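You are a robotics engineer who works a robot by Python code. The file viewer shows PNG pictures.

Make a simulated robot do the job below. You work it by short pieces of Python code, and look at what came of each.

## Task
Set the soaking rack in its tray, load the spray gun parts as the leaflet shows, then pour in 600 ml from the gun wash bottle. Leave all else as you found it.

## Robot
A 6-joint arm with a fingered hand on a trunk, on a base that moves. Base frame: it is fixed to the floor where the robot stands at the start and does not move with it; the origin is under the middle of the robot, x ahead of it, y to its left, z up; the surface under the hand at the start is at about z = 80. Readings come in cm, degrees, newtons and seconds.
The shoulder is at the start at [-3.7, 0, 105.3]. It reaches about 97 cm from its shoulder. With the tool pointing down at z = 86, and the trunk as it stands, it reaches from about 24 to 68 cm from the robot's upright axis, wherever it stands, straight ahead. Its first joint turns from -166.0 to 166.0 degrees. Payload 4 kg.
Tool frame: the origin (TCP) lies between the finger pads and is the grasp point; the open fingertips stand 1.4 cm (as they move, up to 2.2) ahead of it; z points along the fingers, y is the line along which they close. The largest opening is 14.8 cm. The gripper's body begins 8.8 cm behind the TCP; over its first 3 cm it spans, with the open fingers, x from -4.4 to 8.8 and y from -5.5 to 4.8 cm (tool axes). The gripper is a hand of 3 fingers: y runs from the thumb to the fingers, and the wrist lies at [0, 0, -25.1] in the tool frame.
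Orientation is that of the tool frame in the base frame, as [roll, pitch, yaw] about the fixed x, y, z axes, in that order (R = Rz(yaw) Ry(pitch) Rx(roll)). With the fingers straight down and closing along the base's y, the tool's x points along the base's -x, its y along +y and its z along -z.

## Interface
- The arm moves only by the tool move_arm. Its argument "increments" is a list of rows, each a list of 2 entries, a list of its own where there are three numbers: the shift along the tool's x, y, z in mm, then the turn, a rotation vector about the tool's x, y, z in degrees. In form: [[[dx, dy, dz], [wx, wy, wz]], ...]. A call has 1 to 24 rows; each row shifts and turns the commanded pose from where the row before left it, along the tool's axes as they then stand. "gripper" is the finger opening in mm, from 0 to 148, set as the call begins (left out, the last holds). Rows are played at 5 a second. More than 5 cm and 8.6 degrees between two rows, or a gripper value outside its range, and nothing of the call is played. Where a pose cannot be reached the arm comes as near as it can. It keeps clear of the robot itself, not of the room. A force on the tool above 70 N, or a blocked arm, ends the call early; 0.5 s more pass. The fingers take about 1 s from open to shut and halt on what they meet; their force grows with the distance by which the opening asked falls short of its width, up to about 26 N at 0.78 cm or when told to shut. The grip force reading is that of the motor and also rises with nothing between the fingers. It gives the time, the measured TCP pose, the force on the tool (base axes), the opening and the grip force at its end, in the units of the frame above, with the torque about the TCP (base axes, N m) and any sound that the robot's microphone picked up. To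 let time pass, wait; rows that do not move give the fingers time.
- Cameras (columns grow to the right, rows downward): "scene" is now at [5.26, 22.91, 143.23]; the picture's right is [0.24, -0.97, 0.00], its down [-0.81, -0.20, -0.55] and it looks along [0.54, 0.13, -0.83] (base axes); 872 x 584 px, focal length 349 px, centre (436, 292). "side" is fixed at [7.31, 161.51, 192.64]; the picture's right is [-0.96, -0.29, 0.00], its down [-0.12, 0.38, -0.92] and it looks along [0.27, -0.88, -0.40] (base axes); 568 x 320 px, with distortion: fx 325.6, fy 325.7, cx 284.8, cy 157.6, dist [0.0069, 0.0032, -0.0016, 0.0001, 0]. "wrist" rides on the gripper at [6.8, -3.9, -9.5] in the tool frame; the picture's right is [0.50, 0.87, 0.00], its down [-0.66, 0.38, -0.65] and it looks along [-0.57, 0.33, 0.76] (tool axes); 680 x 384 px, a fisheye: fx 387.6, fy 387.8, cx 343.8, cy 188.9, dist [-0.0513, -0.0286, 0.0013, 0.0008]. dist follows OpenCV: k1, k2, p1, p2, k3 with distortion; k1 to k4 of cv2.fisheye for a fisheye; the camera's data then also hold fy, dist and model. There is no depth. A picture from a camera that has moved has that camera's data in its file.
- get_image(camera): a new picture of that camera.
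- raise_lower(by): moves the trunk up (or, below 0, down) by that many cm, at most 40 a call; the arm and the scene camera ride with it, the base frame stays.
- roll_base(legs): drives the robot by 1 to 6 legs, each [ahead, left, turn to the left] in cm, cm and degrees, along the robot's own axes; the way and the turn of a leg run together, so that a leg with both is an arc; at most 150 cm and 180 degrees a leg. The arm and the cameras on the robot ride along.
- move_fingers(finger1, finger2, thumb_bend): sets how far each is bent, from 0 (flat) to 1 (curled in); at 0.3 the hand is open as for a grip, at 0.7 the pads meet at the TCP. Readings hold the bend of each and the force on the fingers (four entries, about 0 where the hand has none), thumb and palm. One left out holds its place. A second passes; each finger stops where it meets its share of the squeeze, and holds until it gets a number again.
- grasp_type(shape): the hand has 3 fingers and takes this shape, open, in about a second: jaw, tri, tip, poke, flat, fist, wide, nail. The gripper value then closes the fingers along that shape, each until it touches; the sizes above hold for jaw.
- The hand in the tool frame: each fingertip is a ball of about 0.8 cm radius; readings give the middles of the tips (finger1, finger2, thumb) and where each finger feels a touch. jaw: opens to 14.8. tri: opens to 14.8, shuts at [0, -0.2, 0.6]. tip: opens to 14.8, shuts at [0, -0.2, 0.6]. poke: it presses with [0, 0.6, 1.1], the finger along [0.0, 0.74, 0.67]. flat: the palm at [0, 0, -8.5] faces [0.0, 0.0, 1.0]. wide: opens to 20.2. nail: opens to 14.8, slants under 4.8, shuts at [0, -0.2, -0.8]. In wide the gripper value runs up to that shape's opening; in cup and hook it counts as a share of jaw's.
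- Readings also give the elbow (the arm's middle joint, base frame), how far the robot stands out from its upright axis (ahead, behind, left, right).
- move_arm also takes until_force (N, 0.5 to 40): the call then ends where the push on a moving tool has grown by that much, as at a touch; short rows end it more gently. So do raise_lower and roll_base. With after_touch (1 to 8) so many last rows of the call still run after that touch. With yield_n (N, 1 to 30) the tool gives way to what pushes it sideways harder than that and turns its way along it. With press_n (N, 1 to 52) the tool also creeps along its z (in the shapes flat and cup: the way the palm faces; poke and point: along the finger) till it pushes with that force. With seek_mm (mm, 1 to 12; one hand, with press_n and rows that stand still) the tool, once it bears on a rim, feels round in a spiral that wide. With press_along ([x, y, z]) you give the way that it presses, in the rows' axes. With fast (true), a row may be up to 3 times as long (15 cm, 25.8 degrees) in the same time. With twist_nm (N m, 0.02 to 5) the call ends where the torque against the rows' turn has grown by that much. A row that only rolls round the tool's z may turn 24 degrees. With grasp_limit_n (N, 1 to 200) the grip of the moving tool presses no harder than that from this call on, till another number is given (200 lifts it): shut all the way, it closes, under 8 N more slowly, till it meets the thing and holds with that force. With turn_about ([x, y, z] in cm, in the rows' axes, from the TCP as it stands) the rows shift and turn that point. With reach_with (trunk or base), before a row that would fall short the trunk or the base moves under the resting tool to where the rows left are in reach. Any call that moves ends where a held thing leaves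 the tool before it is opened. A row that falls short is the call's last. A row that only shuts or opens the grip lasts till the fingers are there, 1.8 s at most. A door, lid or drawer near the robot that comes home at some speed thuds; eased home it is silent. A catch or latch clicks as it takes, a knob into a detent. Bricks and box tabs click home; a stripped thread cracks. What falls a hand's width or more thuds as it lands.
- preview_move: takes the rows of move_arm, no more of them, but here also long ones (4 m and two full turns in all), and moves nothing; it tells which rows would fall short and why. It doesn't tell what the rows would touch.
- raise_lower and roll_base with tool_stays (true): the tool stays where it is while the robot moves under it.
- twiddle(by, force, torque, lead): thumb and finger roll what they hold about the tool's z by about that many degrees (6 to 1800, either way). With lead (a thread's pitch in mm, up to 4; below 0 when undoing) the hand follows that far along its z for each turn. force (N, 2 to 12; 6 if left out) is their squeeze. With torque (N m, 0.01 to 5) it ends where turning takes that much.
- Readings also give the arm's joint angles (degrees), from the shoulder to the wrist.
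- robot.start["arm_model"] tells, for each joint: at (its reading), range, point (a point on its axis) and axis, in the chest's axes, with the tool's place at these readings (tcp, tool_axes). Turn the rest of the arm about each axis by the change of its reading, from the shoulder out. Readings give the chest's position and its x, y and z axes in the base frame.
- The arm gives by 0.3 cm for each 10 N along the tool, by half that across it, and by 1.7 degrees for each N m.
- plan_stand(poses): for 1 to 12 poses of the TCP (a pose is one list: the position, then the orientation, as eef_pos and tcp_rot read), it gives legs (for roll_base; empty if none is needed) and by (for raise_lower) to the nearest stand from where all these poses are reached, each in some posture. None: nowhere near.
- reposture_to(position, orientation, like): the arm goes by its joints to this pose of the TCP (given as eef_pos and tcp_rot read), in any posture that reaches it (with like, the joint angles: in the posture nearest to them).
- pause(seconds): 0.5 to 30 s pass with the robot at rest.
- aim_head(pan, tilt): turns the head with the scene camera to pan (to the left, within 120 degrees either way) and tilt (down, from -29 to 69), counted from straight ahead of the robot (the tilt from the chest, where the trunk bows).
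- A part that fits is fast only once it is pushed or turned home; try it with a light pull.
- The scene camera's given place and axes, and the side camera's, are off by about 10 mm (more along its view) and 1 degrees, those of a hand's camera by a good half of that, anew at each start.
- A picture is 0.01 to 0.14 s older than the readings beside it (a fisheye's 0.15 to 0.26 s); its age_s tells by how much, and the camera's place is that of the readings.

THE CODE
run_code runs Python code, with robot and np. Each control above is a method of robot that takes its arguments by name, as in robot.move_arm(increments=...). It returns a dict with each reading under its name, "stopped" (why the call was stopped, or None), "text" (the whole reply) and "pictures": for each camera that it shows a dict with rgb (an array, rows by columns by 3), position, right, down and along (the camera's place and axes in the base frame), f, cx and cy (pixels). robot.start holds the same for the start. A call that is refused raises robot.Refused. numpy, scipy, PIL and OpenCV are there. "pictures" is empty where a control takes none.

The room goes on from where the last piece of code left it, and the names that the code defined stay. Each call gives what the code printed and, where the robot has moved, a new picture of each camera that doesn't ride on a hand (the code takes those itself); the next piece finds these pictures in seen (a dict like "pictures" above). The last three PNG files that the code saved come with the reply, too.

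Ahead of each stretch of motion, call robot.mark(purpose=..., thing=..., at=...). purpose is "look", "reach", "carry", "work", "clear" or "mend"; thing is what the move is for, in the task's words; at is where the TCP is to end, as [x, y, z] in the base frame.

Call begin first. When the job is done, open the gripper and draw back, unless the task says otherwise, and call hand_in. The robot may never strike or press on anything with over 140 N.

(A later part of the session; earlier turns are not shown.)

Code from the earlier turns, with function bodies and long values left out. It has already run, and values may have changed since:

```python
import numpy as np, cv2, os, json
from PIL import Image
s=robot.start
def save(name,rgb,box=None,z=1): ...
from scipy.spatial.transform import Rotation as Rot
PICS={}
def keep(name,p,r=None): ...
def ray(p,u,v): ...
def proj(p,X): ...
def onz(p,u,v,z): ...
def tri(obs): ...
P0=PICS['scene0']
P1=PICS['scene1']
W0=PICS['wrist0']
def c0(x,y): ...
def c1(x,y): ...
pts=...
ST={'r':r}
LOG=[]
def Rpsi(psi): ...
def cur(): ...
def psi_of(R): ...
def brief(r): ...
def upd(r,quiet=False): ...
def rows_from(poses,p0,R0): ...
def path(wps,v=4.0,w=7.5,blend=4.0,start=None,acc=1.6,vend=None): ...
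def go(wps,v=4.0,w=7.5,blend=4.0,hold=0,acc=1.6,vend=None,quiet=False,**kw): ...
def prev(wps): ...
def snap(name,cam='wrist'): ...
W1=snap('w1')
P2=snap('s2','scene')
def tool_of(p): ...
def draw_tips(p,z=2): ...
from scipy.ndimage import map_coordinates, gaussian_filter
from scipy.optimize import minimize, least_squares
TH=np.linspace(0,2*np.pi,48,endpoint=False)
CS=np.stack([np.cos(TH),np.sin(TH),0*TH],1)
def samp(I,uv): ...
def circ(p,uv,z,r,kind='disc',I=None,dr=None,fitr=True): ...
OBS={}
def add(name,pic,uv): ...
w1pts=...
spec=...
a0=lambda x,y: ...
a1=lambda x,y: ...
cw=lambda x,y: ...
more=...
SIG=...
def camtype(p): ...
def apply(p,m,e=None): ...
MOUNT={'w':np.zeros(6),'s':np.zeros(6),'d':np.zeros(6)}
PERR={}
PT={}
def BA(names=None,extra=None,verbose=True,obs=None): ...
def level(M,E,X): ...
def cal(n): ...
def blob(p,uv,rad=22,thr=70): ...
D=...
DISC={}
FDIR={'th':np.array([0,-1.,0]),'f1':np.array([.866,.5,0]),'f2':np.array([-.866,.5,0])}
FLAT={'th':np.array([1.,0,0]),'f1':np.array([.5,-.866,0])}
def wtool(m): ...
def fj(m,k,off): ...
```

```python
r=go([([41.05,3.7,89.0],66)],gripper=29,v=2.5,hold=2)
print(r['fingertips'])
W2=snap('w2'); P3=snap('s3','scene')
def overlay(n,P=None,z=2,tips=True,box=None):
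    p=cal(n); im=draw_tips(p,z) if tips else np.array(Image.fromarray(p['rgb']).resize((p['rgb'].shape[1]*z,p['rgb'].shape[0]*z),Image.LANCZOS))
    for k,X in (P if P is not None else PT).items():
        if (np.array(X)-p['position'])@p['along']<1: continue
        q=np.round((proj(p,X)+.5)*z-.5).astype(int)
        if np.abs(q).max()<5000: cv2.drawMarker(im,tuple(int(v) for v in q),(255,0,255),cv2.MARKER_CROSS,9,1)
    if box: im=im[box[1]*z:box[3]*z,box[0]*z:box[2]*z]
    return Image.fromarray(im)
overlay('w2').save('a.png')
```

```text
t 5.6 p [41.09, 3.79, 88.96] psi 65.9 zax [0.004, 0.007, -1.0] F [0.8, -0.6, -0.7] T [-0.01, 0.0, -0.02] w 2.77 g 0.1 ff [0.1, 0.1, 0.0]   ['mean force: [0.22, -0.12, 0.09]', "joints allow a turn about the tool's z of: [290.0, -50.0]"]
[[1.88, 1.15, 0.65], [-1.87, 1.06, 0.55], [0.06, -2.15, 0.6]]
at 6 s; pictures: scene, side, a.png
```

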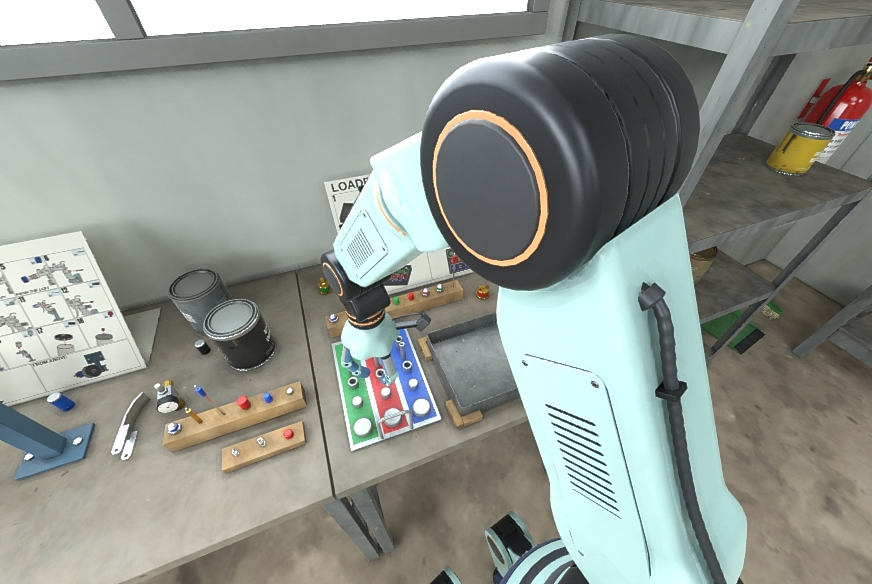

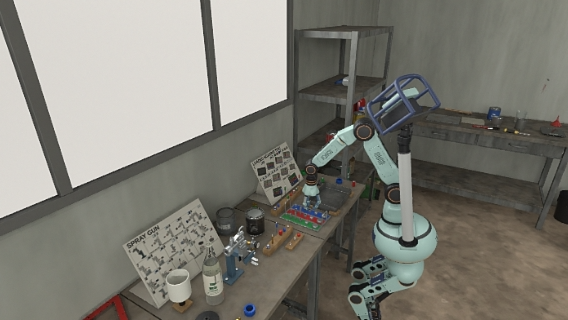

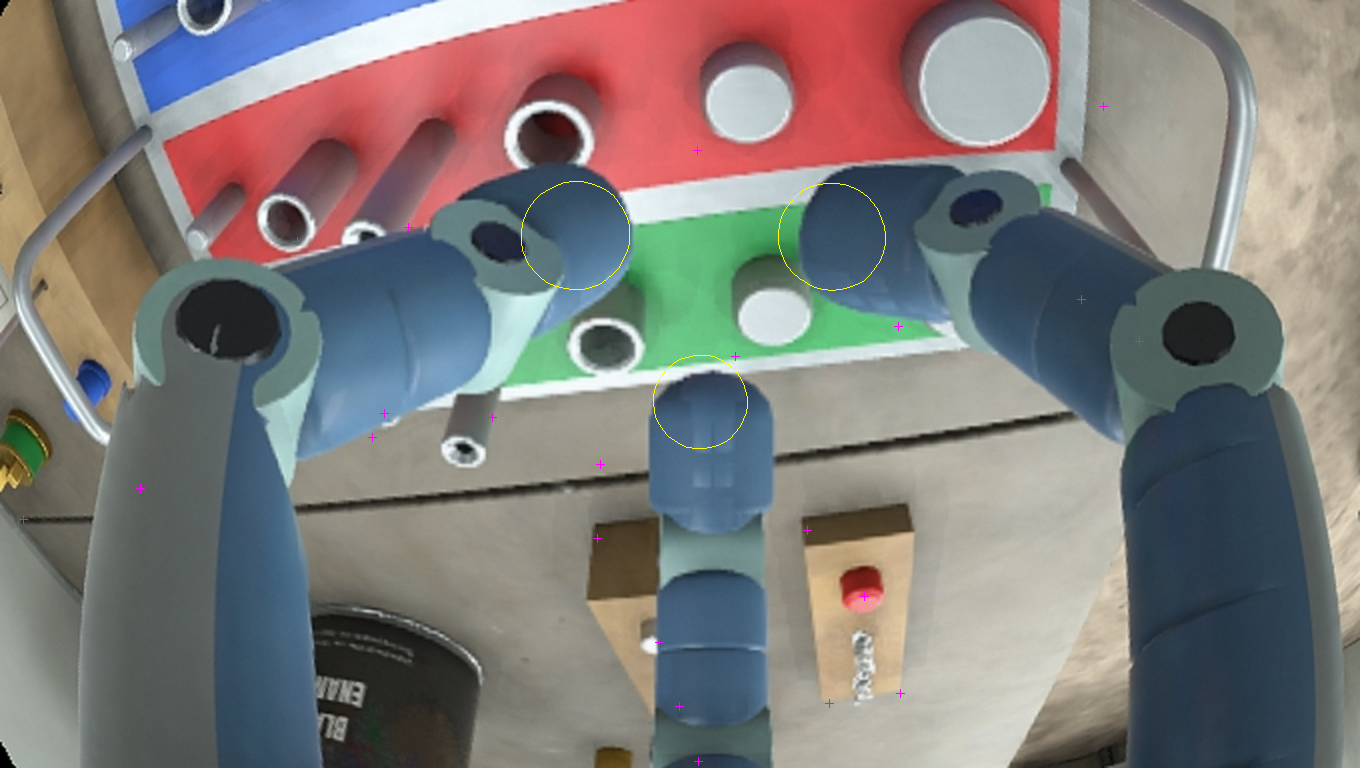

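```python
a=np.array(Image.fromarray(P2['rgb']).crop((300,260,500,480)).resize((800,880),Image.LANCZOS)); b=np.array(Image.fromarray(P3['rgb']).crop((300,260,500,480)).resize((800,880),Image.LANCZOS))
Image.fromarray(np.hstack([a,b])).save('a.png')
print(P2['position'],P3['position'],P2['along'],P3['along'])
W2b=snap('w2b'); print(np.abs(W2b['rgb'].astype(int)-W2['rgb']).mean())
w2pts={'r big':(983,78),'r mid':(748,101),'r sock':(549,137),'r sock2':(286,221),'r pin':(198,240),'g mid':(774,316),'g sock':(605,345),'g tube':(463,451),'b pin':(122,49),'b sock2':(204,6)}
c=cal('w2')
for k,q in w2pts.items():
    t=k.split()[1]; z=PT[k][2]
    uv,rr,sc=circ(c,cw(*q),z,spec[t][1],spec[t][2])
    X=onz(c,*uv,z); print(k,uv*2,round(rr,2),X,X-PT[k])
```

```text
[  5.12  15.72 144.94] [  5.12  15.72 144.94] [ 0.58 -0.41 -0.71] [ 0.58 -0.41 -0.71]
4.629327512254902
r big [985.83  82.33] 1.59 [34.58  4.82 82.51] [ 2.84 -1.45  0.  ]
r mid [747.91 103.54] 0.91 [39.72  3.34 82.76] [ 2.78 -1.49  0.  ]
r sock [549.66 136.09] 0.78 [43.71  2.1  83.14] [ 2.64 -1.63  0.  ]
r sock2 [283.55 223.13] 0.7 [49.87  0.48 84.26] [ 2.73 -1.62  0.  ]
r pin [197.09 239.59] 0.34 [53.29 -0.41 83.48] [ 2.78 -1.63  0.  ]
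g mid [773.76 317.03] 0.9 [41.28  8.82 82.76] [ 2.85 -1.55  0.  ]
g sock [604.29 347.43] 0.83 [45.39  7.67 83.14] [ 2.84 -1.59  0.  ]
g tube [461.34 451.57] 0.45 [48.47  6.83 86.26] [ 2.81 -1.64  0.  ]
b pin [121.24  49.85] 0.32 [51.73 -6.01 83.48] [ 2.66 -1.66  0.  ]
b sock2 [201.28   1.73] 0.72 [48.29 -5.08 84.26] [ 2.64 -1.63  0.  ]
at 6 s; pictures: a.png
```

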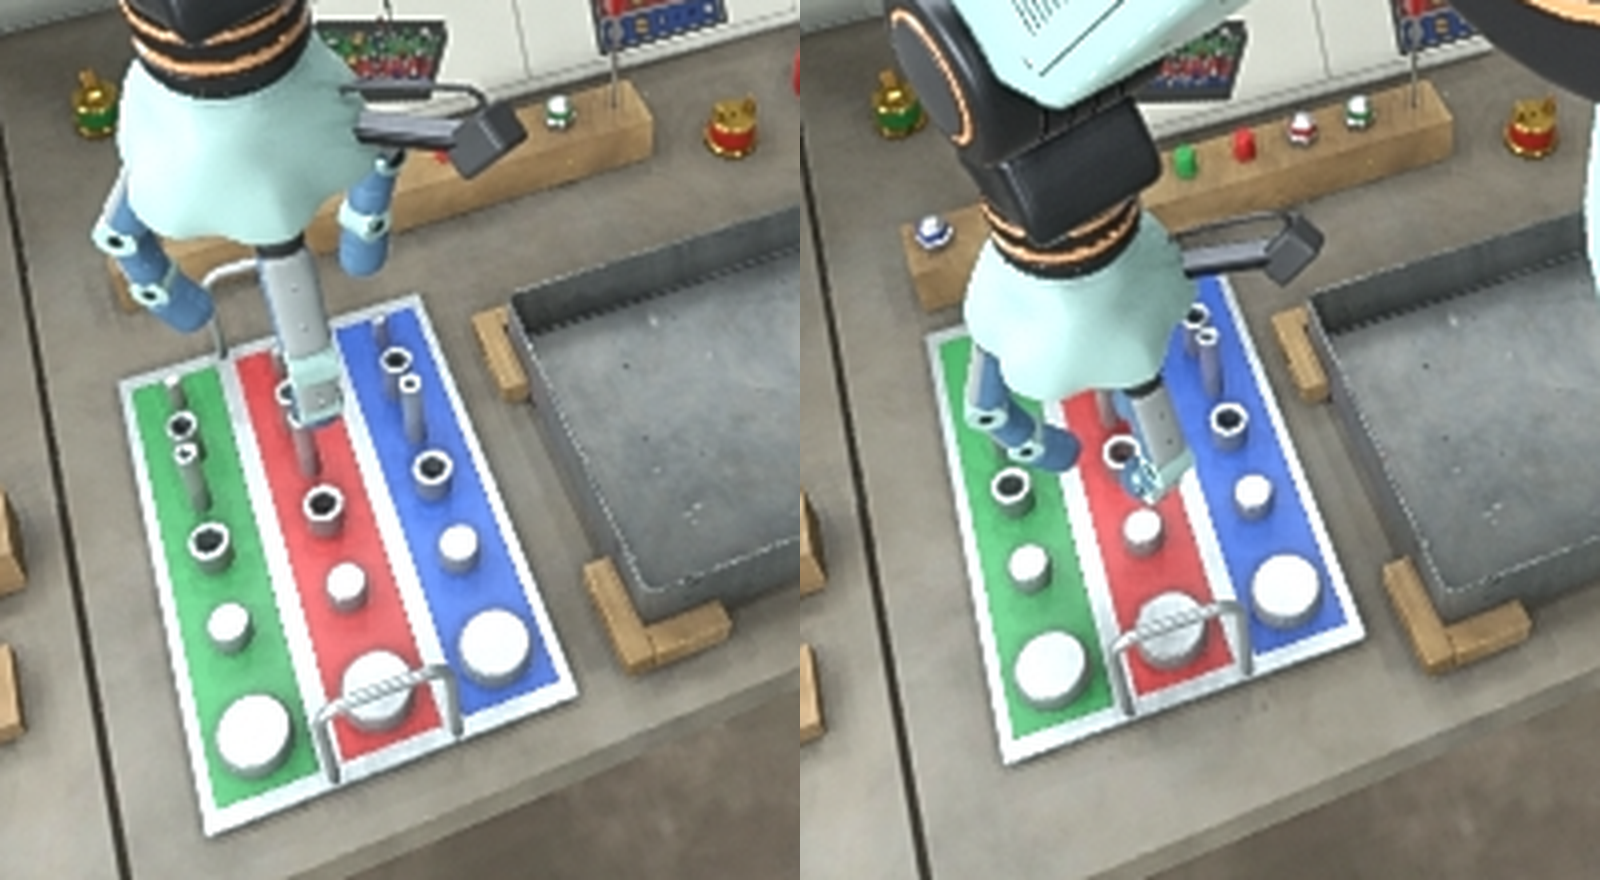

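```python
for k,q in w2pts.items():
    if k=='b sock2': continue
    t=k.split()[1]; uv,rr,sc=circ(c,cw(*q),PT[k][2],spec[t][1],spec[t][2]); add('m '+k,'w2',uv)
c3=cal('s3'); SH=np.array([2.77,-1.58,0])
for k in ['g big','g mid','r mid','b mid','b big','g sock','b sock','b tube']:
    t=k.split()[1]; uv0=proj(c3,PT[k]+SH); uv,rr,sc=circ(c3,uv0,PT[k][2],spec[t][1],spec[t][2]); add('m '+k,'s3',uv); print(k,uv-uv0,rr)
for k,q in {'blk3 c2':(822,703),'blk3 c3':(901,692),'red knob2':(863,594)}.items(): add(k,'w2',cw(*q))
PICS['s3']['position']=PICS['scene1']['position'].copy()
for k in list(OBS):
    if 's3' in OBS[k]: OBS[k]['scene1']=OBS[k].pop('s3')
# finger2 centre line
def f2line(p,rows):
    I=p['rgb'].astype(float); b=(I[...,2]-I[...,0])/(I.sum(2)+30); out=[]
    for y in rows:
        s_=b[y-1:y+2,310:400].mean(0); th=s_[35:55].mean()*0.5; i=45
        l=i
        while s_[l]>th: l-=1
        h=i
        while s_[h]>th: h+=1
        xl=l+(th-s_[l])/(s_[l+1]-s_[l]); xh=h-(th-s_[h])/(s_[h-1]-s_[h]); out.append((310+(xl+xh)/2,y,xh-xl))
    return np.array(out)
print(f2line(W0,[300,310,320,355,375]));print(f2line(W1,[235,245,255,270,330,360]));print(f2line(W2,[205,215,225,240,305,340]))
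```

```text
g big [-1.14  0.97] 1.5775941003132927
g mid [-0.78  0.87] 0.8944902861352766
r mid [-0.64  1.12] 0.8857425586432237
b mid [-0.56  1.43] 0.8991079223354902
b big [-0.84  1.67] 1.5747643849561277
g sock [-0.72  0.67] 0.8107411128055731
b sock [-0.29  0.99] 0.8066510497553475
b tube [-0.2   0.99] 0.3966269278361955
[[352.73 300.    40.05]
 [352.89 310.    46.58]
 [352.98 320.    48.18]
 [353.93 355.    43.51]
 [354.39 375.    45.75]]
[[354.33 235.    52.46]
 [354.32 245.    56.94]
 [354.15 255.    57.37]
 [353.6  270.    58.58]
 [354.35 330.    50.62]
 [354.32 360.    51.98]]
[[355.46 205.    58.17]
 [355.18 215.    61.45]
 [355.17 225.    61.46]
 [355.   240.    61.6 ]
 [355.65 305.    53.64]
 [355.58 340.    54.83]]
at 6 s; pictures: none, as the robot has not moved
```

```python
F2=[((352.9,310),17.3),((354.1,365),16.0),((354.3,245),14.0),((354.3,345),13.2),((355.2,220),12.3),((355.6,320),11.6)]
def fing(M):
    c=wtool(M['w']); res=[]
    for uv,d in F2: res.append((c['position']+ray(c,*uv)*d)@np.array([.5,.866,0])/0.04)
    a=fj(M['w'],('w1','th','m'),1.0); b=fj(M['w'],('w1','f1','m'),1.0); res+=list((a-b)/[0.25,0.15])
    return np.array(res)
def rigid(X,pre,pre0=''):
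    ks=[k for k in X if k.startswith(pre) and pre0+k[len(pre):] in X]
    if len(ks)<3: return np.zeros(0)
    A=np.array([X[pre0+k[len(pre):]] for k in ks]); B=np.array([X[k] for k in ks])
    a=A-A.mean(0); b=B-B.mean(0); th=np.arctan2((a[:,0]*b[:,1]-a[:,1]*b[:,0]).sum(),(a[:,:2]*b[:,:2]).sum())
    e=b-Rot.from_euler('z',th).apply(a)
    return np.concatenate([e.ravel()/0.02,[(B-A)[:,2].mean()/0.02]])
# single-view points of the moved rack also count: give them the old ones as a rigid prior
def extra1(M,E,X): return np.concatenate([level(M,E,X),fing(M),rigid(X,'m ')])
for k in ['r big','r sock','r sock2','g tube']:
    pass
BA(extra=extra1)
for k in PT:
    if k.startswith('m ') or k in ('r sock','rack far left','seam end','tray far left'): print(k,PT[k],BA.sd[k],PT[k]-PT.get(k[2:],0) if k.startswith('m ') else '')
c=cal('w2')
for k,q in w2pts.items():
    if 'm '+k in OBS: X=onz(c,*OBS['m '+k]['w2'],PT[k][2]); print(k,X,X-PT[k])
save('a.png',P0['rgb'],(600,310,850,540),5)
save('b.png',P1['rgb'],(405,290,600,440),6)
```

```text
cost 37.19458205523031 n 180
w [-0.24  0.75  0.88 -0.3  -0.51  0.26] [0.06 0.32 0.34 0.2  0.24 0.18]
s [ 0.23 -0.37 -1.    0.35  0.11  0.5 ] [0.23 0.4  0.37 0.27 0.21 0.19]
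scene0 err [ 0.   -0.01 -0.   -0.03 -0.02  0.01] rms 0.32 []
scene1 err [ 0.    0.01  0.    0.04 -0.02 -0.01] rms 0.27 []
w1 err [ 0.    0.    0.    0.03 -0.    0.09] rms 0.33 []
w2 err [-0.01  0.01 -0.   -0.02  0.02  0.02] rms 0.49 []
wrist0 err [ 0.   -0.01 -0.   -0.02 -0.02 -0.12] rms 0.26 []
rack far left [55.63  8.95 81.26] [0.18 0.22 0.45] 
r sock [41.4   3.79 83.03] [0.12 0.17 0.43] 
tray far left [ 45.19 -10.36  85.3 ] [0.22 0.17 0.53] 
seam end [89.11  5.05 80.23] [0.63 0.34 0.62] 
m r mid [39.97  3.55 82.63] [0.09 0.17 0.43] [ 2.73 -1.35 -0.  ]
m g mid [41.54  9.1  82.62] [0.08 0.19 0.43] [ 2.81 -1.37 -0.01]
m g sock [45.68  7.93 83.02] [0.1  0.2  0.43] [ 2.8  -1.43 -0.  ]
r big [34.78  5.03 82.39] [ 2.76 -1.3   0.  ]
r mid [39.97  3.55 82.63] [ 2.73 -1.35  0.  ]
r sock [44.    2.3  83.03] [ 2.61 -1.49  0.  ]
r sock2 [50.21  0.68 84.17] [ 2.72 -1.48  0.  ]
r pin [53.65 -0.22 83.4 ] [ 2.78 -1.5   0.  ]
g mid [41.54  9.09 82.63] [ 2.81 -1.38  0.  ]
g sock [45.68  7.93 83.03] [ 2.81 -1.43  0.  ]
g tube [48.79  7.09 86.18] [ 2.8  -1.47  0.  ]
b pin [52.09 -5.87 83.4 ] [ 2.66 -1.55  0.  ]
at 6 s; pictures: a.png, b.png
```

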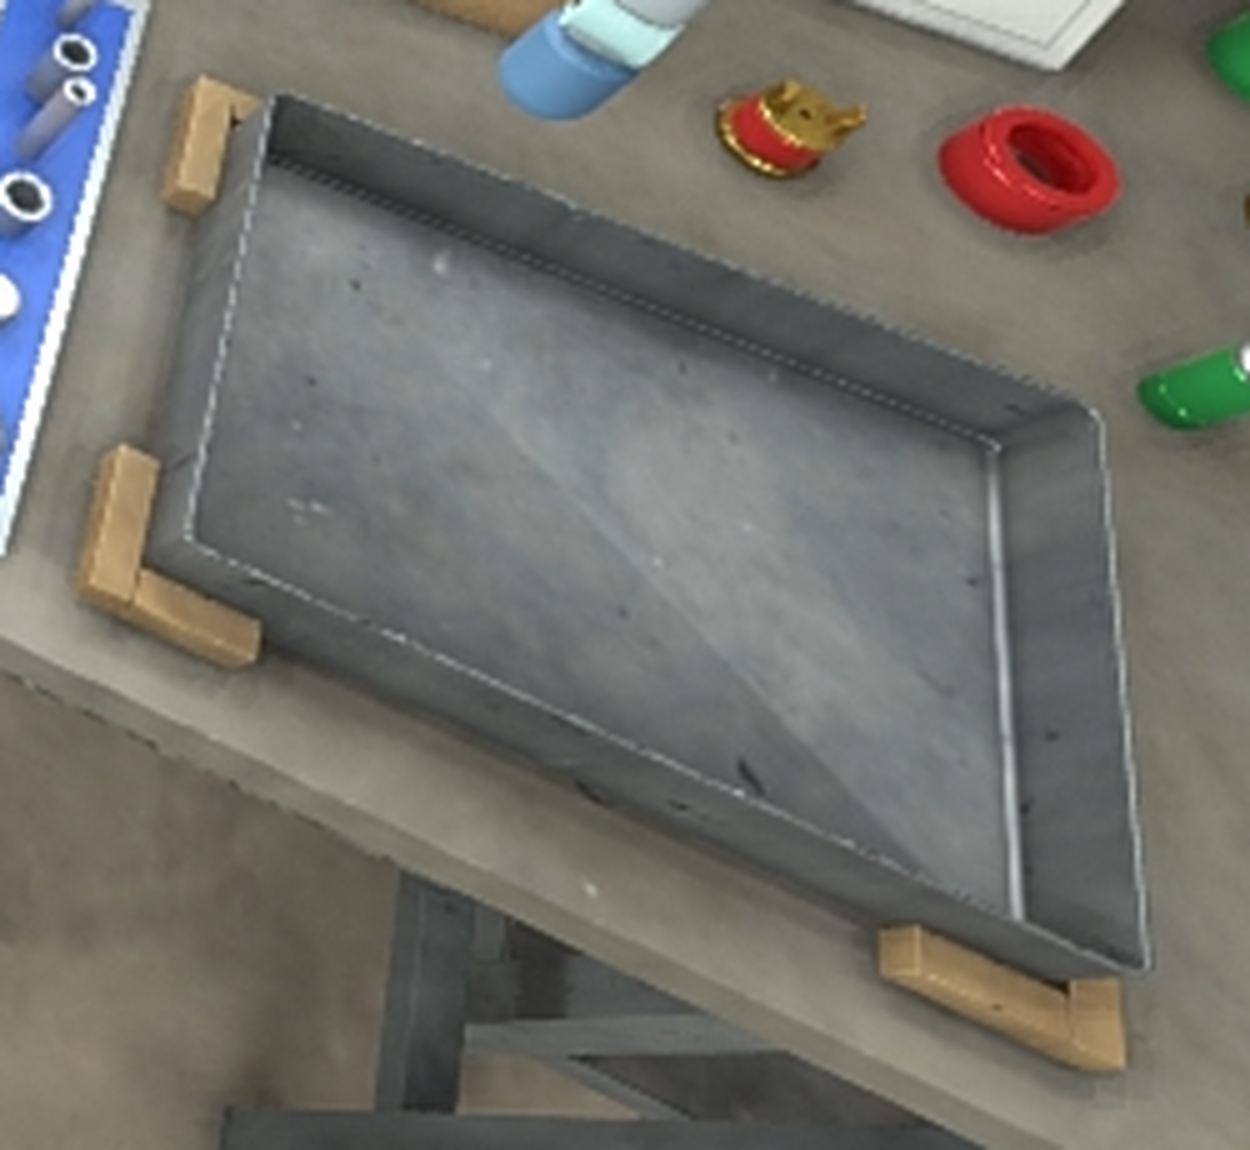

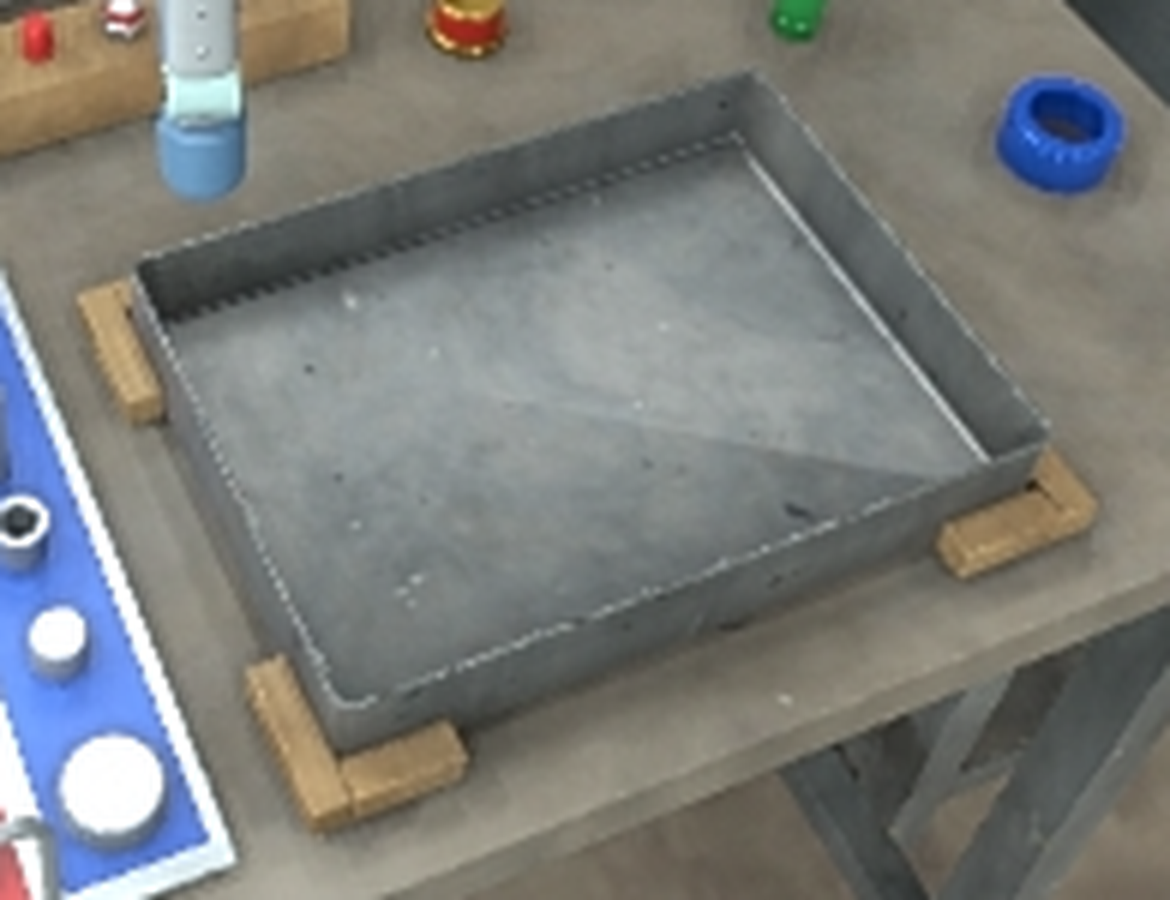

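```python
robot.mark(purpose='reach',thing='soaking rack',at=[44.12,2.35,82.8])
r=go([([44.12,2.35,88.6],66),([44.12,2.35,84.6],66)],v=1.5,blend=1.2,acc=0.8,hold=1)
W3=snap('w3')
c=cal('w3'); RK={k:PT[k]+[2.74,-1.43,0] for k in PT if len(k.split())==2 and k.split()[1] in spec}
overlay('w3',RK).save('a.png')
```

```text
t 7.3 p [44.26, 2.26, 84.53] psi 65.8 zax [-0.001, -0.001, -1.0] F [0.4, 0.0, -0.9] T [-0.01, 0.03, -0.02] w 2.77 g 0.1 ff [0.0, 0.0, 0.1]   ["joints allow a turn about the tool's z of: [290.0, -50.0]"]
at 7 s; pictures: scene, side, a.png
```

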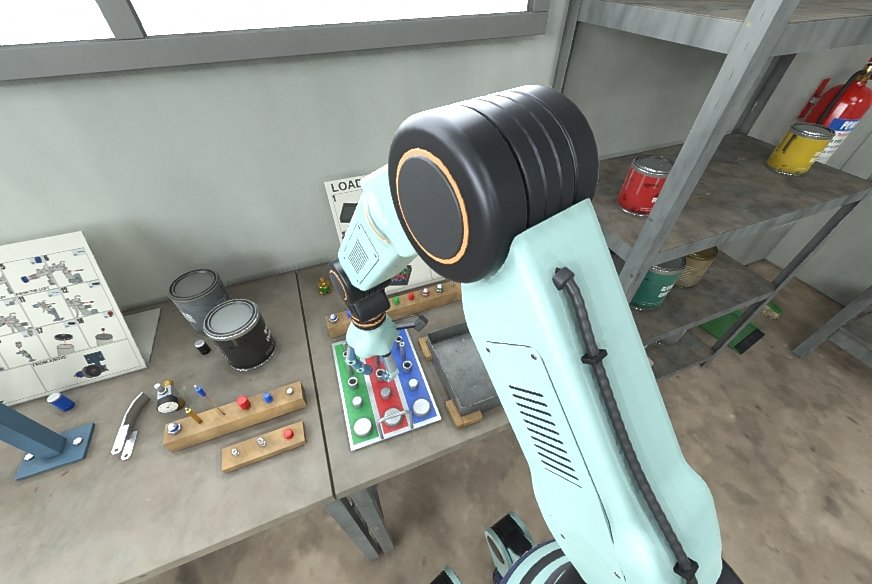

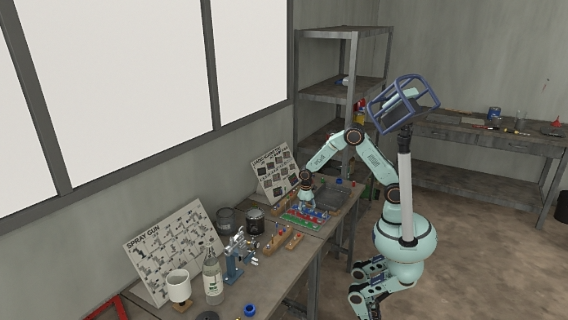

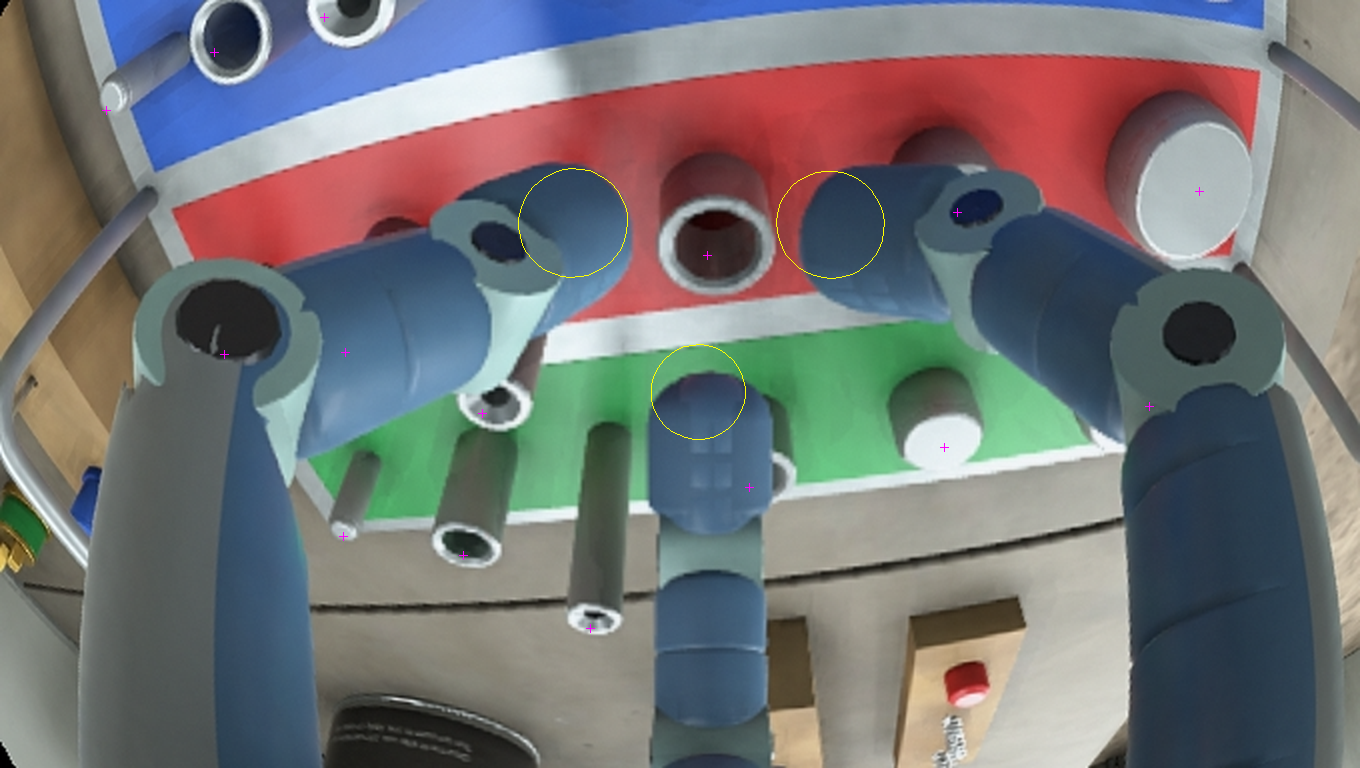

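```python
WN=wtool(np.zeros(6))
def tool_from_cam(p):
    A=np.stack([p['right'],p['down'],p['along']],1); U,_,Vt=np.linalg.svd(A); A=U@Vt
    B=np.stack([WN['right'],WN['down'],WN['along']],1); R=A@B.T
    return p['position']-R@WN['position'],R
for n in ['wrist0','w1','w2','w3']:
    t,R=tool_from_cam(PICS[n]); print(n,t,PICS[n]['eef'],Rot.from_matrix(R).as_euler('xyz',degrees=True),PICS[n]['rot'],PICS[n]['age_s'])
w3pts={'r big':(1195,190),'r sock':(716,245),'g mid':(943,441),'g tube':(595,618),'g sock2':(467,545),'g pin':(344,530),'b sock2':(231,40),'b pin':(114,97)}
c=cal('w3')
for k,q in w3pts.items():
    t=k.split()[1]; uv,rr,sc=circ(c,cw(*q),PT[k][2],spec[t][1],spec[t][2],dr=0.08 if spec[t][2]=='ring' else None); add('m '+k,'w3',uv); print(k,uv*2,rr)
add('red knob2','w3',cw(968,692))
OBS['m r sock'].pop('w2')
add('m r sock','w2',cw(549,138)); SIG['m r sock']=0.6
BA(extra=extra1)
for k in PT:
    if k.startswith('m ') or k in ('r sock','rack far left','seam end','tray far left'): print(k,PT[k],BA.sd[k],PT[k]-PT.get(k[2:],0) if k.startswith('m ') else '')
```

```text
wrist0 [ 38.75  -7.53 108.5 ] [ 38.77  -7.55 108.5 ] [-179.96   -0.02 -179.95] [179.9   0.  180. ] 0.235
w1 [40.63  3.86 98.94] [40.57  3.88 98.94] [-179.87   -0.1  -163.7 ] [-179.8   -0.1 -163.5] 0.242
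w2 [41.13  3.86 88.94] [41.09  3.79 88.96] [ 179.73    0.38 -144.15] [ 179.8    0.4 -144.1] 0.244
w3 [44.1   2.35 84.55] [44.26  2.26 84.53] [ 179.94   -0.15 -144.19] [-180.    -0.1 -144.2] 0.252
r big [1197.3  192.7] 1.5765781450180383
r sock [715.93 248.87] 0.8413492321749536
g mid [942.45 441.79] 0.8775646921523194
g tube [593.82 619.8 ] 0.4358163370757016
g sock2 [465.69 546.24] 0.6826278363281412
g pin [343.08 530.41] 0.3441492715290836
b sock2 [227.22  38.14] 0.6858561558803459
b pin [111.55  97.62] 0.3361345722154386
cost 50.687871928038895 n 200
w [-0.3   0.87  0.92 -0.22 -0.2   0.37] [0.06 0.32 0.33 0.16 0.22 0.16]
s [ 0.13 -0.46 -1.16  0.26  0.06  0.42] [0.22 0.4  0.35 0.26 0.2  0.18]
scene0 err [ 0.    0.   -0.    0.01 -0.01  0.02] rms 0.32 []
scene1 err [-0.01  0.    0.    0.01  0.01 -0.03] rms 0.28 []
w1 err [-0.01  0.01 -0.    0.   -0.    0.11] rms 0.33 []
w2 err [-0.04  0.02 -0.04 -0.01  0.11  0.02] rms 0.48 []
w3 err [ 0.04 -0.01  0.06  0.11  0.02 -0.03] rms 0.26 []
wrist0 err [ 0.01 -0.02 -0.01 -0.13 -0.03 -0.11] rms 0.25 []
rack far left [55.61  9.11 81.23] [0.16 0.2  0.45] 
r sock [41.39  3.92 82.97] [0.1  0.15 0.43] 
tray far left [ 45.24 -10.27  85.23] [0.2  0.16 0.53] 
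seam end [89.25  5.29 79.99] [0.6  0.31 0.6 ] 
m r mid [39.95  3.69 82.56] [0.08 0.16 0.42] [ 2.71 -1.36 -0.  ]
m g mid [41.51  9.26 82.54] [0.07 0.17 0.42] [ 2.8  -1.39 -0.01]
m g sock [45.66  8.08 82.96] [0.08 0.17 0.43] [ 2.78 -1.45 -0.  ]
m r big [34.72  5.18 82.35] [0.07 0.15 0.43] [ 2.74 -1.29 -0.01]
m r sock [44.07  2.49 82.96] [0.08 0.16 0.43] [ 2.68 -1.43 -0.01]
m g tube [48.77  7.23 86.11] [0.09 0.18 0.42] [ 2.76 -1.49 -0.01]
m b pin [52.06 -5.73 83.34] [0.12 0.17 0.43] [ 2.59 -1.54  0.  ]
at 7 s; pictures: none, as the robot has not moved
```

```python
def H(p,R): M=np.eye(4); M[:3,:3]=R; M[:3,3]=p; return M
def Hr(r): return H(r['eef_pos'],Rot.from_euler('xyz',r['tcp_rot'],degrees=True).as_matrix())
C=H(*tool_from_cam(W0)); C[:3,:3]=Rpsi(30)
for m,T,n in [(s,H([40.7,4,99],Rpsi(46.3)),'w1'),(LOG[1],H([41.05,3.7,89],Rpsi(66)),'w2'),(LOG[2],H([44.12,2.35,84.6],Rpsi(66)),'w3')]:
    C=C@np.linalg.inv(Hr(m))@T; t,R=tool_from_cam(PICS[n]); print(C[:3,3],t,Rot.from_matrix(C[:3,:3]).as_euler('xyz',degrees=True),Rot.from_matrix(R).as_euler('xyz',degrees=True))
def meas():
    p=robot.get_image(camera='wrist')['pictures']['wrist']; return tool_from_cam(p)
def sync(): ST['cmd']=meas(); return ST['cmd']
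def cur(): return ST['cmd'][0].copy(),ST['cmd'][1].copy()
def play(poses,hold=0,quiet=False,**kw):
    p0,R0=cur(); poses=list(poses)+[poses[-1]]*hold
    rows=rows_from(poses,p0,R0)
    nch=int(np.ceil(len(rows)/24)); k=int(np.ceil(len(rows)/nch))
    for i in range(0,len(rows),k):
        r=upd(robot.move_arm(increments=rows[i:i+k],**kw),quiet and True)
        if r['stopped']:
            if quiet: brief(r)
            sync(); break
        ST['cmd']=poses[min(i+k,len(rows))-1]
    return r
def go(wps,v=4.0,w=7.5,blend=4.0,hold=0,acc=1.6,vend=None,quiet=False,**kw):
    return play(path(wps,v,w,blend,acc=acc,vend=vend),hold,quiet,**kw)
def tool_of(p): return tool_from_cam(p) if camtype(p)=='w' and 'raw' not in p else (p['raw'] if 'raw' in p else (p['eef'],Rot.from_euler('xyz',p['rot'],degrees=True).as_matrix()))
def snap(name,cam='wrist'):
    p=robot.get_image(camera=cam)['pictures'][cam]; q=keep(name,p,ST['r'])
    if cam=='wrist': q['raw']=tool_from_cam(p); q['eef']=q['raw'][0]
    return q
for n in ['wrist0','w1','w2','w3']: PICS[n]['raw']=tool_from_cam(PICS[n]); PICS[n]['eef']=PICS[n]['raw'][0]
sync()
p0,R0=cur()
poses=[(np.array([44.07,2.47,z]),Rpsi(66)) for z in [84.2,83.8,83.5,83.3,83.15,83.0,82.9,82.8,82.7,82.6,82.5,82.4,82.3,82.2,82.1,82.0,81.9,81.8]]
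r=play(poses,until_force=3)
print(r['text'])
```

```text
[40.68  4.   98.98] [40.63  3.86 98.94] [-179.9    -0.03 -163.7 ] [-179.87   -0.1  -163.7 ]
[41.17  3.84 89.04] [41.13  3.86 88.94] [ 179.93    0.1  -144.2 ] [ 179.73    0.38 -144.15]
[44.18  2.38 84.67] [44.1   2.35 84.55] [-179.87   -0.3  -144.1 ] [ 179.94   -0.15 -144.19]
t 11.2 p [44.14, 2.4, 82.0] psi 65.8 zax [0.0, -0.0, -1.0] F [0.4, 0.4, 0.4] T [0.04, -0.02, 0.03] w 2.78 g 0.0 ff [0.0, 0.7, 0.0]   ['touch: [-, [-1.89, 1.03, 1.51], [-0.14, -2.4, 1.51]]', "joints allow a turn about the tool's z of: [290.0, -50.0]"]
clock: 11.2
eef_pos: [44.14, 2.4, 82.0]
tcp_rot: [-180.0, 0.0, -144.2]
force: [0.4, 0.4, 0.4]
ft_torque: [0.04, -0.02, 0.03]
width: 2.78
grip_force: 0.0
shape: jaw
bend: [0.62, 0.62, 0.63]
finger forces: [0.0, 0.7, 0.0, 0.0, 0.6, 0.0]
fingertips: [[1.88, 1.15, 0.65], [-1.87, 1.06, 0.55], [0.06, -2.15, 0.6]]
touch: [-, [-1.89, 1.03, 1.51], [-0.14, -2.4, 1.51]]
joint angles: [-3.0, 25.8, 0.0, 109.2, -1.0, 34.9, -122.0]
elbow: [21.45, 1.07, 133.17]
joints allow a turn about the tool's z of: [290.0, -50.0]
trunk travel left (down, up): [-20.4, 11.3]
robot x, y, heading: [0.19, 0.16, 0.0]
stands out: [49.1, 30.8, 36.1, 26.0]
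chest position: [-6.62, 0.08, 105.85]
chest axes: [[0.9842, 0.0, -0.1772], [0.0, 1.0, 0.0], [0.1772, 0.0, 0.9842]]
head pan, tilt: [-35.1, 45.0]
at 11 s; pictures: scene, side
```

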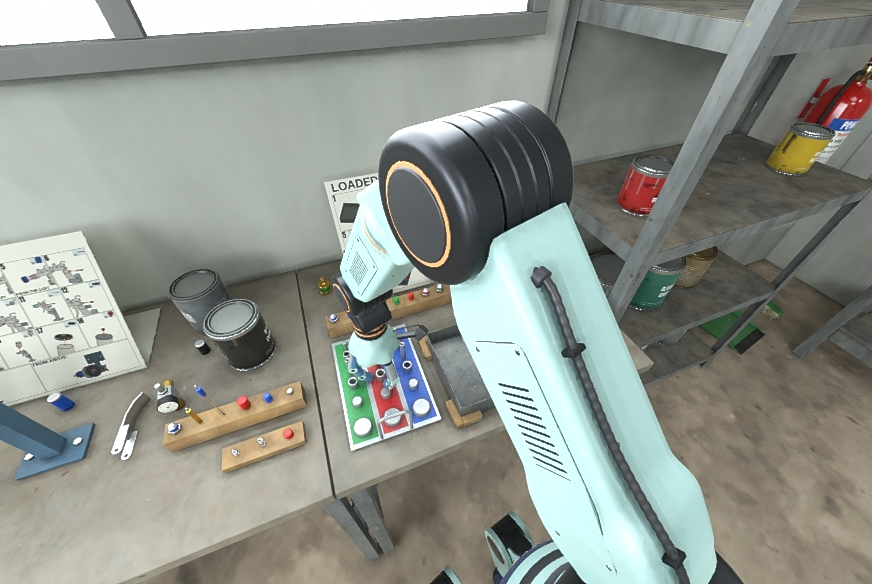

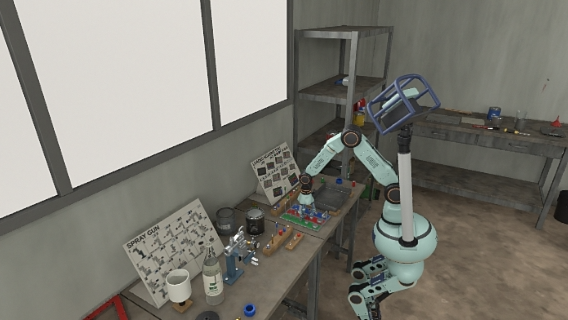

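```python
robot.mark(purpose='reach',thing='soaking rack',at=[44.07,2.47,82.15])
r=play([(np.array([44.07,2.47,82.2]),Rpsi(66))],hold=4,gripper=0)
print(r['fingertips'],r.get('touch'))
def extra1(M,E,X): return np.concatenate([level(M,E,X),fing(M),rigid(X,'m '),[(X['rack far left'][2]-80.5)/0.08]])
BA(extra=extra1)
for k in PT:
    if k[:2] in('m ','r ') or k in ('r sock','rack far left','rack far right','rack near left','seam end','tray far left'): print(k,PT[k],BA.sd[k],PT[k]-PT.get(k[2:],0) if k.startswith('m ') else '')
W4=snap('w4'); print(W4['raw'][0])
overlay('w4',{k:v for k,v in PT.items() if k.startswith('m ')}).save('a.png')
c0_,c1_=cal('scene0'),cal('scene1')
t0=lambda x,y:(600+(x+.5)/5-.5,310+(y+.5)/5-.5); t1=lambda x,y:(405+(x+.5)/6-.5,290+(y+.5)/6-.5)
zt=PT['tray far left'][2]
for k,(a,b) in {'FL':((272,93),(131,266)),'FR':((1103,408),(752,69)),'NR':((1152,973),(1053,436)),'NL':((187,538),(340,712))}.items():
    print(k,onz(c0_,*t0(*a),zt),onz(c1_,*t1(*b),zt))
print('floor FR',onz(c0_,*t0(997,447),80.3),onz(c1_,*t1(736,137),80.3))
```

```text
t 12.6 p [44.16, 2.34, 82.23] psi 65.9 zax [-0.003, -0.002, -1.0] F [1.0, -0.6, -1.9] T [-0.01, 0.01, 0.03] w 1.24 g 25.8 ff [21.2, 19.2, 0.1]   ['mean force: [1.18, -0.58, -0.47]', 'touch: [[0.86, 0.51, 0.4], [-0.81, 0.64, 0.64], [0.14, -0.82, 0.62]]', "joints allow a turn about the tool's z of: [290.0, -50.0]"]
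[[1.35, 0.8, 0.56], [-1.3, 0.76, 0.49], [0.03, -1.3, 0.62]] [[0.86, 0.51, 0.4], [-0.81, 0.64, 0.64], [0.14, -0.82, 0.62]]
cost 51.99026287356275 n 201
w [-0.31  0.46  1.39 -0.22 -0.17  0.32] [0.06 0.18 0.15 0.16 0.22 0.16]
s [ 0.2  -0.14 -0.72  0.2  -0.01  0.37] [0.22 0.34 0.22 0.25 0.19 0.18]
scene0 err [ 0.01  0.01 -0.    0.02 -0.03  0.03] rms 0.32 []
scene1 err [-0.01  0.    0.    0.01  0.03 -0.03] rms 0.28 []
w1 err [-0.01  0.01 -0.01  0.01  0.    0.12] rms 0.32 []
w2 err [-0.04  0.01 -0.05 -0.02  0.12  0.02] rms 0.48 []
w3 err [ 0.04 -0.01  0.05  0.11  0.02 -0.03] rms 0.26 []
wrist0 err [ 0.01 -0.02 -0.01 -0.14 -0.05 -0.11] rms 0.25 []
rack far left [55.66  9.15 80.52] [0.16 0.2  0.08] 
rack far right [51.27 -7.76 80.53] [0.16 0.18 0.09] 
rack near left [31.09 15.71 80.53] [0.1  0.18 0.09] 
r big [31.98  6.45 81.72] [0.09 0.14 0.15] 
r mid [37.23  5.04 81.92] [0.09 0.15 0.15] 
r sock [41.39  3.92 82.33] [0.1  0.15 0.15] 
r tube [44.53  3.1  85.48] [0.11 0.15 0.15] 
r sock2 [47.53  2.3  83.46] [0.12 0.16 0.16] 
r pin [50.91  1.43 82.69] [0.13 0.17 0.16] 
tray far left [ 45.25 -10.27  84.6 ] [0.2  0.16 0.35] 
seam end [89.32  5.35 79.32] [0.6  0.31 0.44] 
m r mid [39.95  3.69 81.92] [0.08 0.16 0.15] [ 2.72 -1.35 -0.  ]
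m g mid [41.51  9.26 81.9 ] [0.07 0.17 0.15] [ 2.8  -1.38 -0.01]
m g sock [45.66  8.08 82.33] [0.08 0.17 0.15] [ 2.79 -1.44 -0.  ]
m r big [34.72  5.17 81.71] [0.07 0.15 0.15] [ 2.74 -1.28 -0.01]
m r sock [44.07  2.49 82.33] [0.08 0.16 0.15] [ 2.69 -1.42 -0.01]
m g tube [48.77  7.23 85.47] [0.09 0.18 0.15] [ 2.76 -1.49 -0.01]
m b pin [52.07 -5.73 82.7 ] [0.12 0.17 0.16] [ 2.59 -1.54  0.  ]
[44.26  2.46 82.33]
FL [ 45.27 -10.08  84.6 ] [ 45.37 -10.13  84.6 ]
FR [ 39.15 -36.41  84.6 ] [ 39.15 -36.05  84.6 ]
NR [ 21.04 -31.89  84.6 ] [ 20.92 -31.68  84.6 ]
NL [27.27 -5.72 84.6 ] [27.19 -5.57 84.6 ]
floor FR [ 39.13 -36.46  80.3 ] [ 39.21 -36.29  80.3 ]
at 13 s; pictures: scene, side, a.png
```

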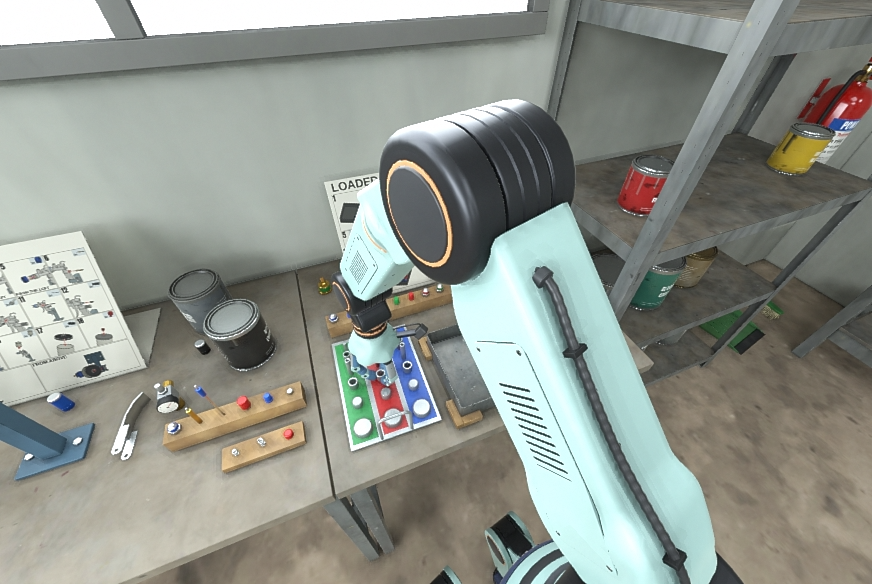

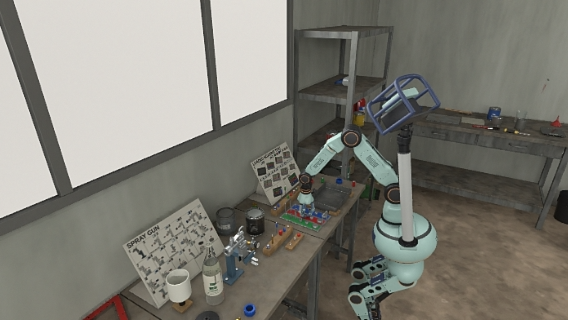

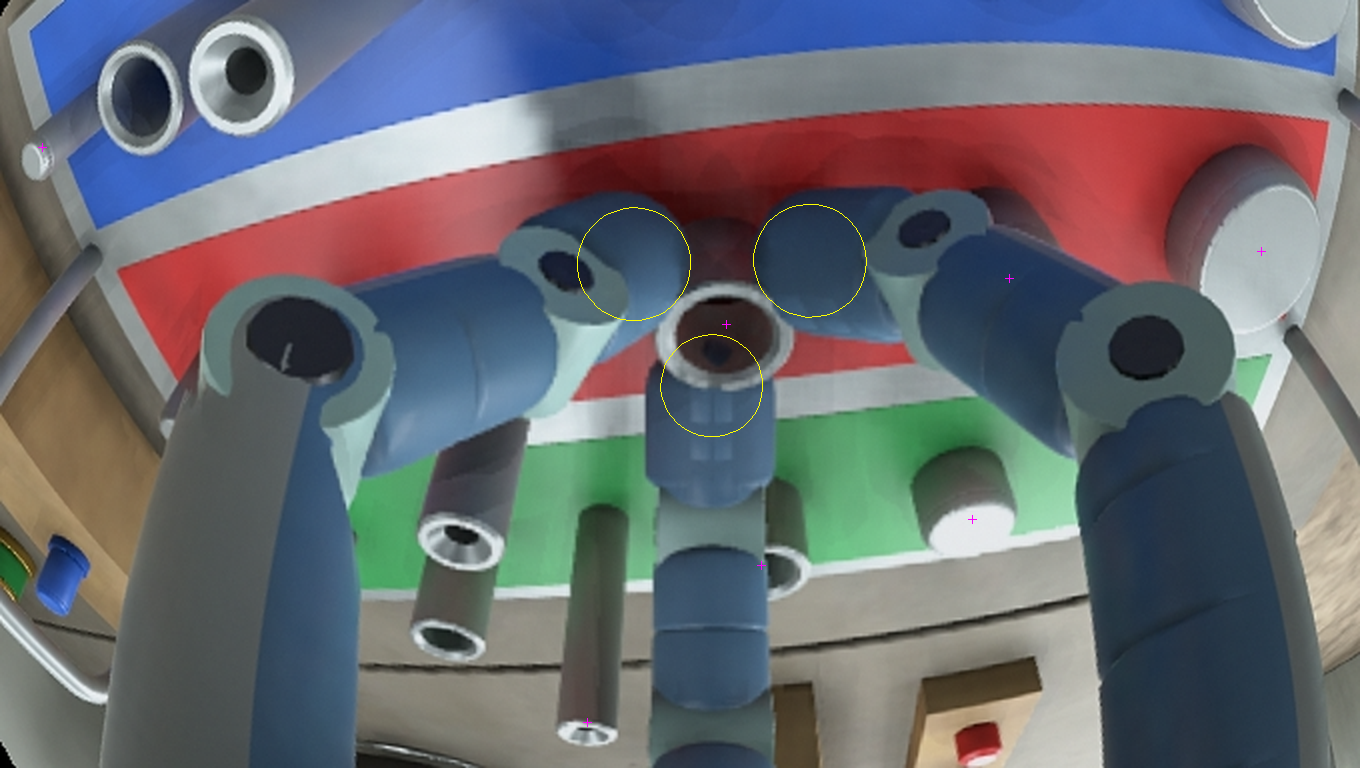

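```python
robot.mark(purpose='carry',thing='soaking rack',at=[33.1,-21.1,82.5])
r=go([([44.07,2.47,84.5],66),([42.0,2.3,89.5],66)],v=1.5,acc=0.5,blend=1.5,hold=2)
W5=snap('w5'); print(W5['raw'][0],r['fingertips'])
save('a.png',W5['rgb'],z=2)
```

```text
t 14.8 p [42.08, 2.24, 89.59] psi 65.8 zax [0.001, -0.001, -1.0] F [0.4, -0.5, -6.2] T [-0.04, -0.09, 0.02] w 1.23 g 25.9 ff [25.8, 22.4, 0.1]   ['mean force: [0.02, -0.26, -6.27]', 'touch: [[0.94, 0.6, 0.53], [-0.64, 0.68, 0.62], [0.04, -0.67, 0.54]]', "joints allow a turn about the tool's z of: [290.0, -50.0]"]
[42.1   2.25 89.69] [[1.35, 0.83, 0.59], [-1.16, 0.67, 0.47], [0.01, -1.23, 0.52]]
at 15 s; pictures: scene, side, a.png
```

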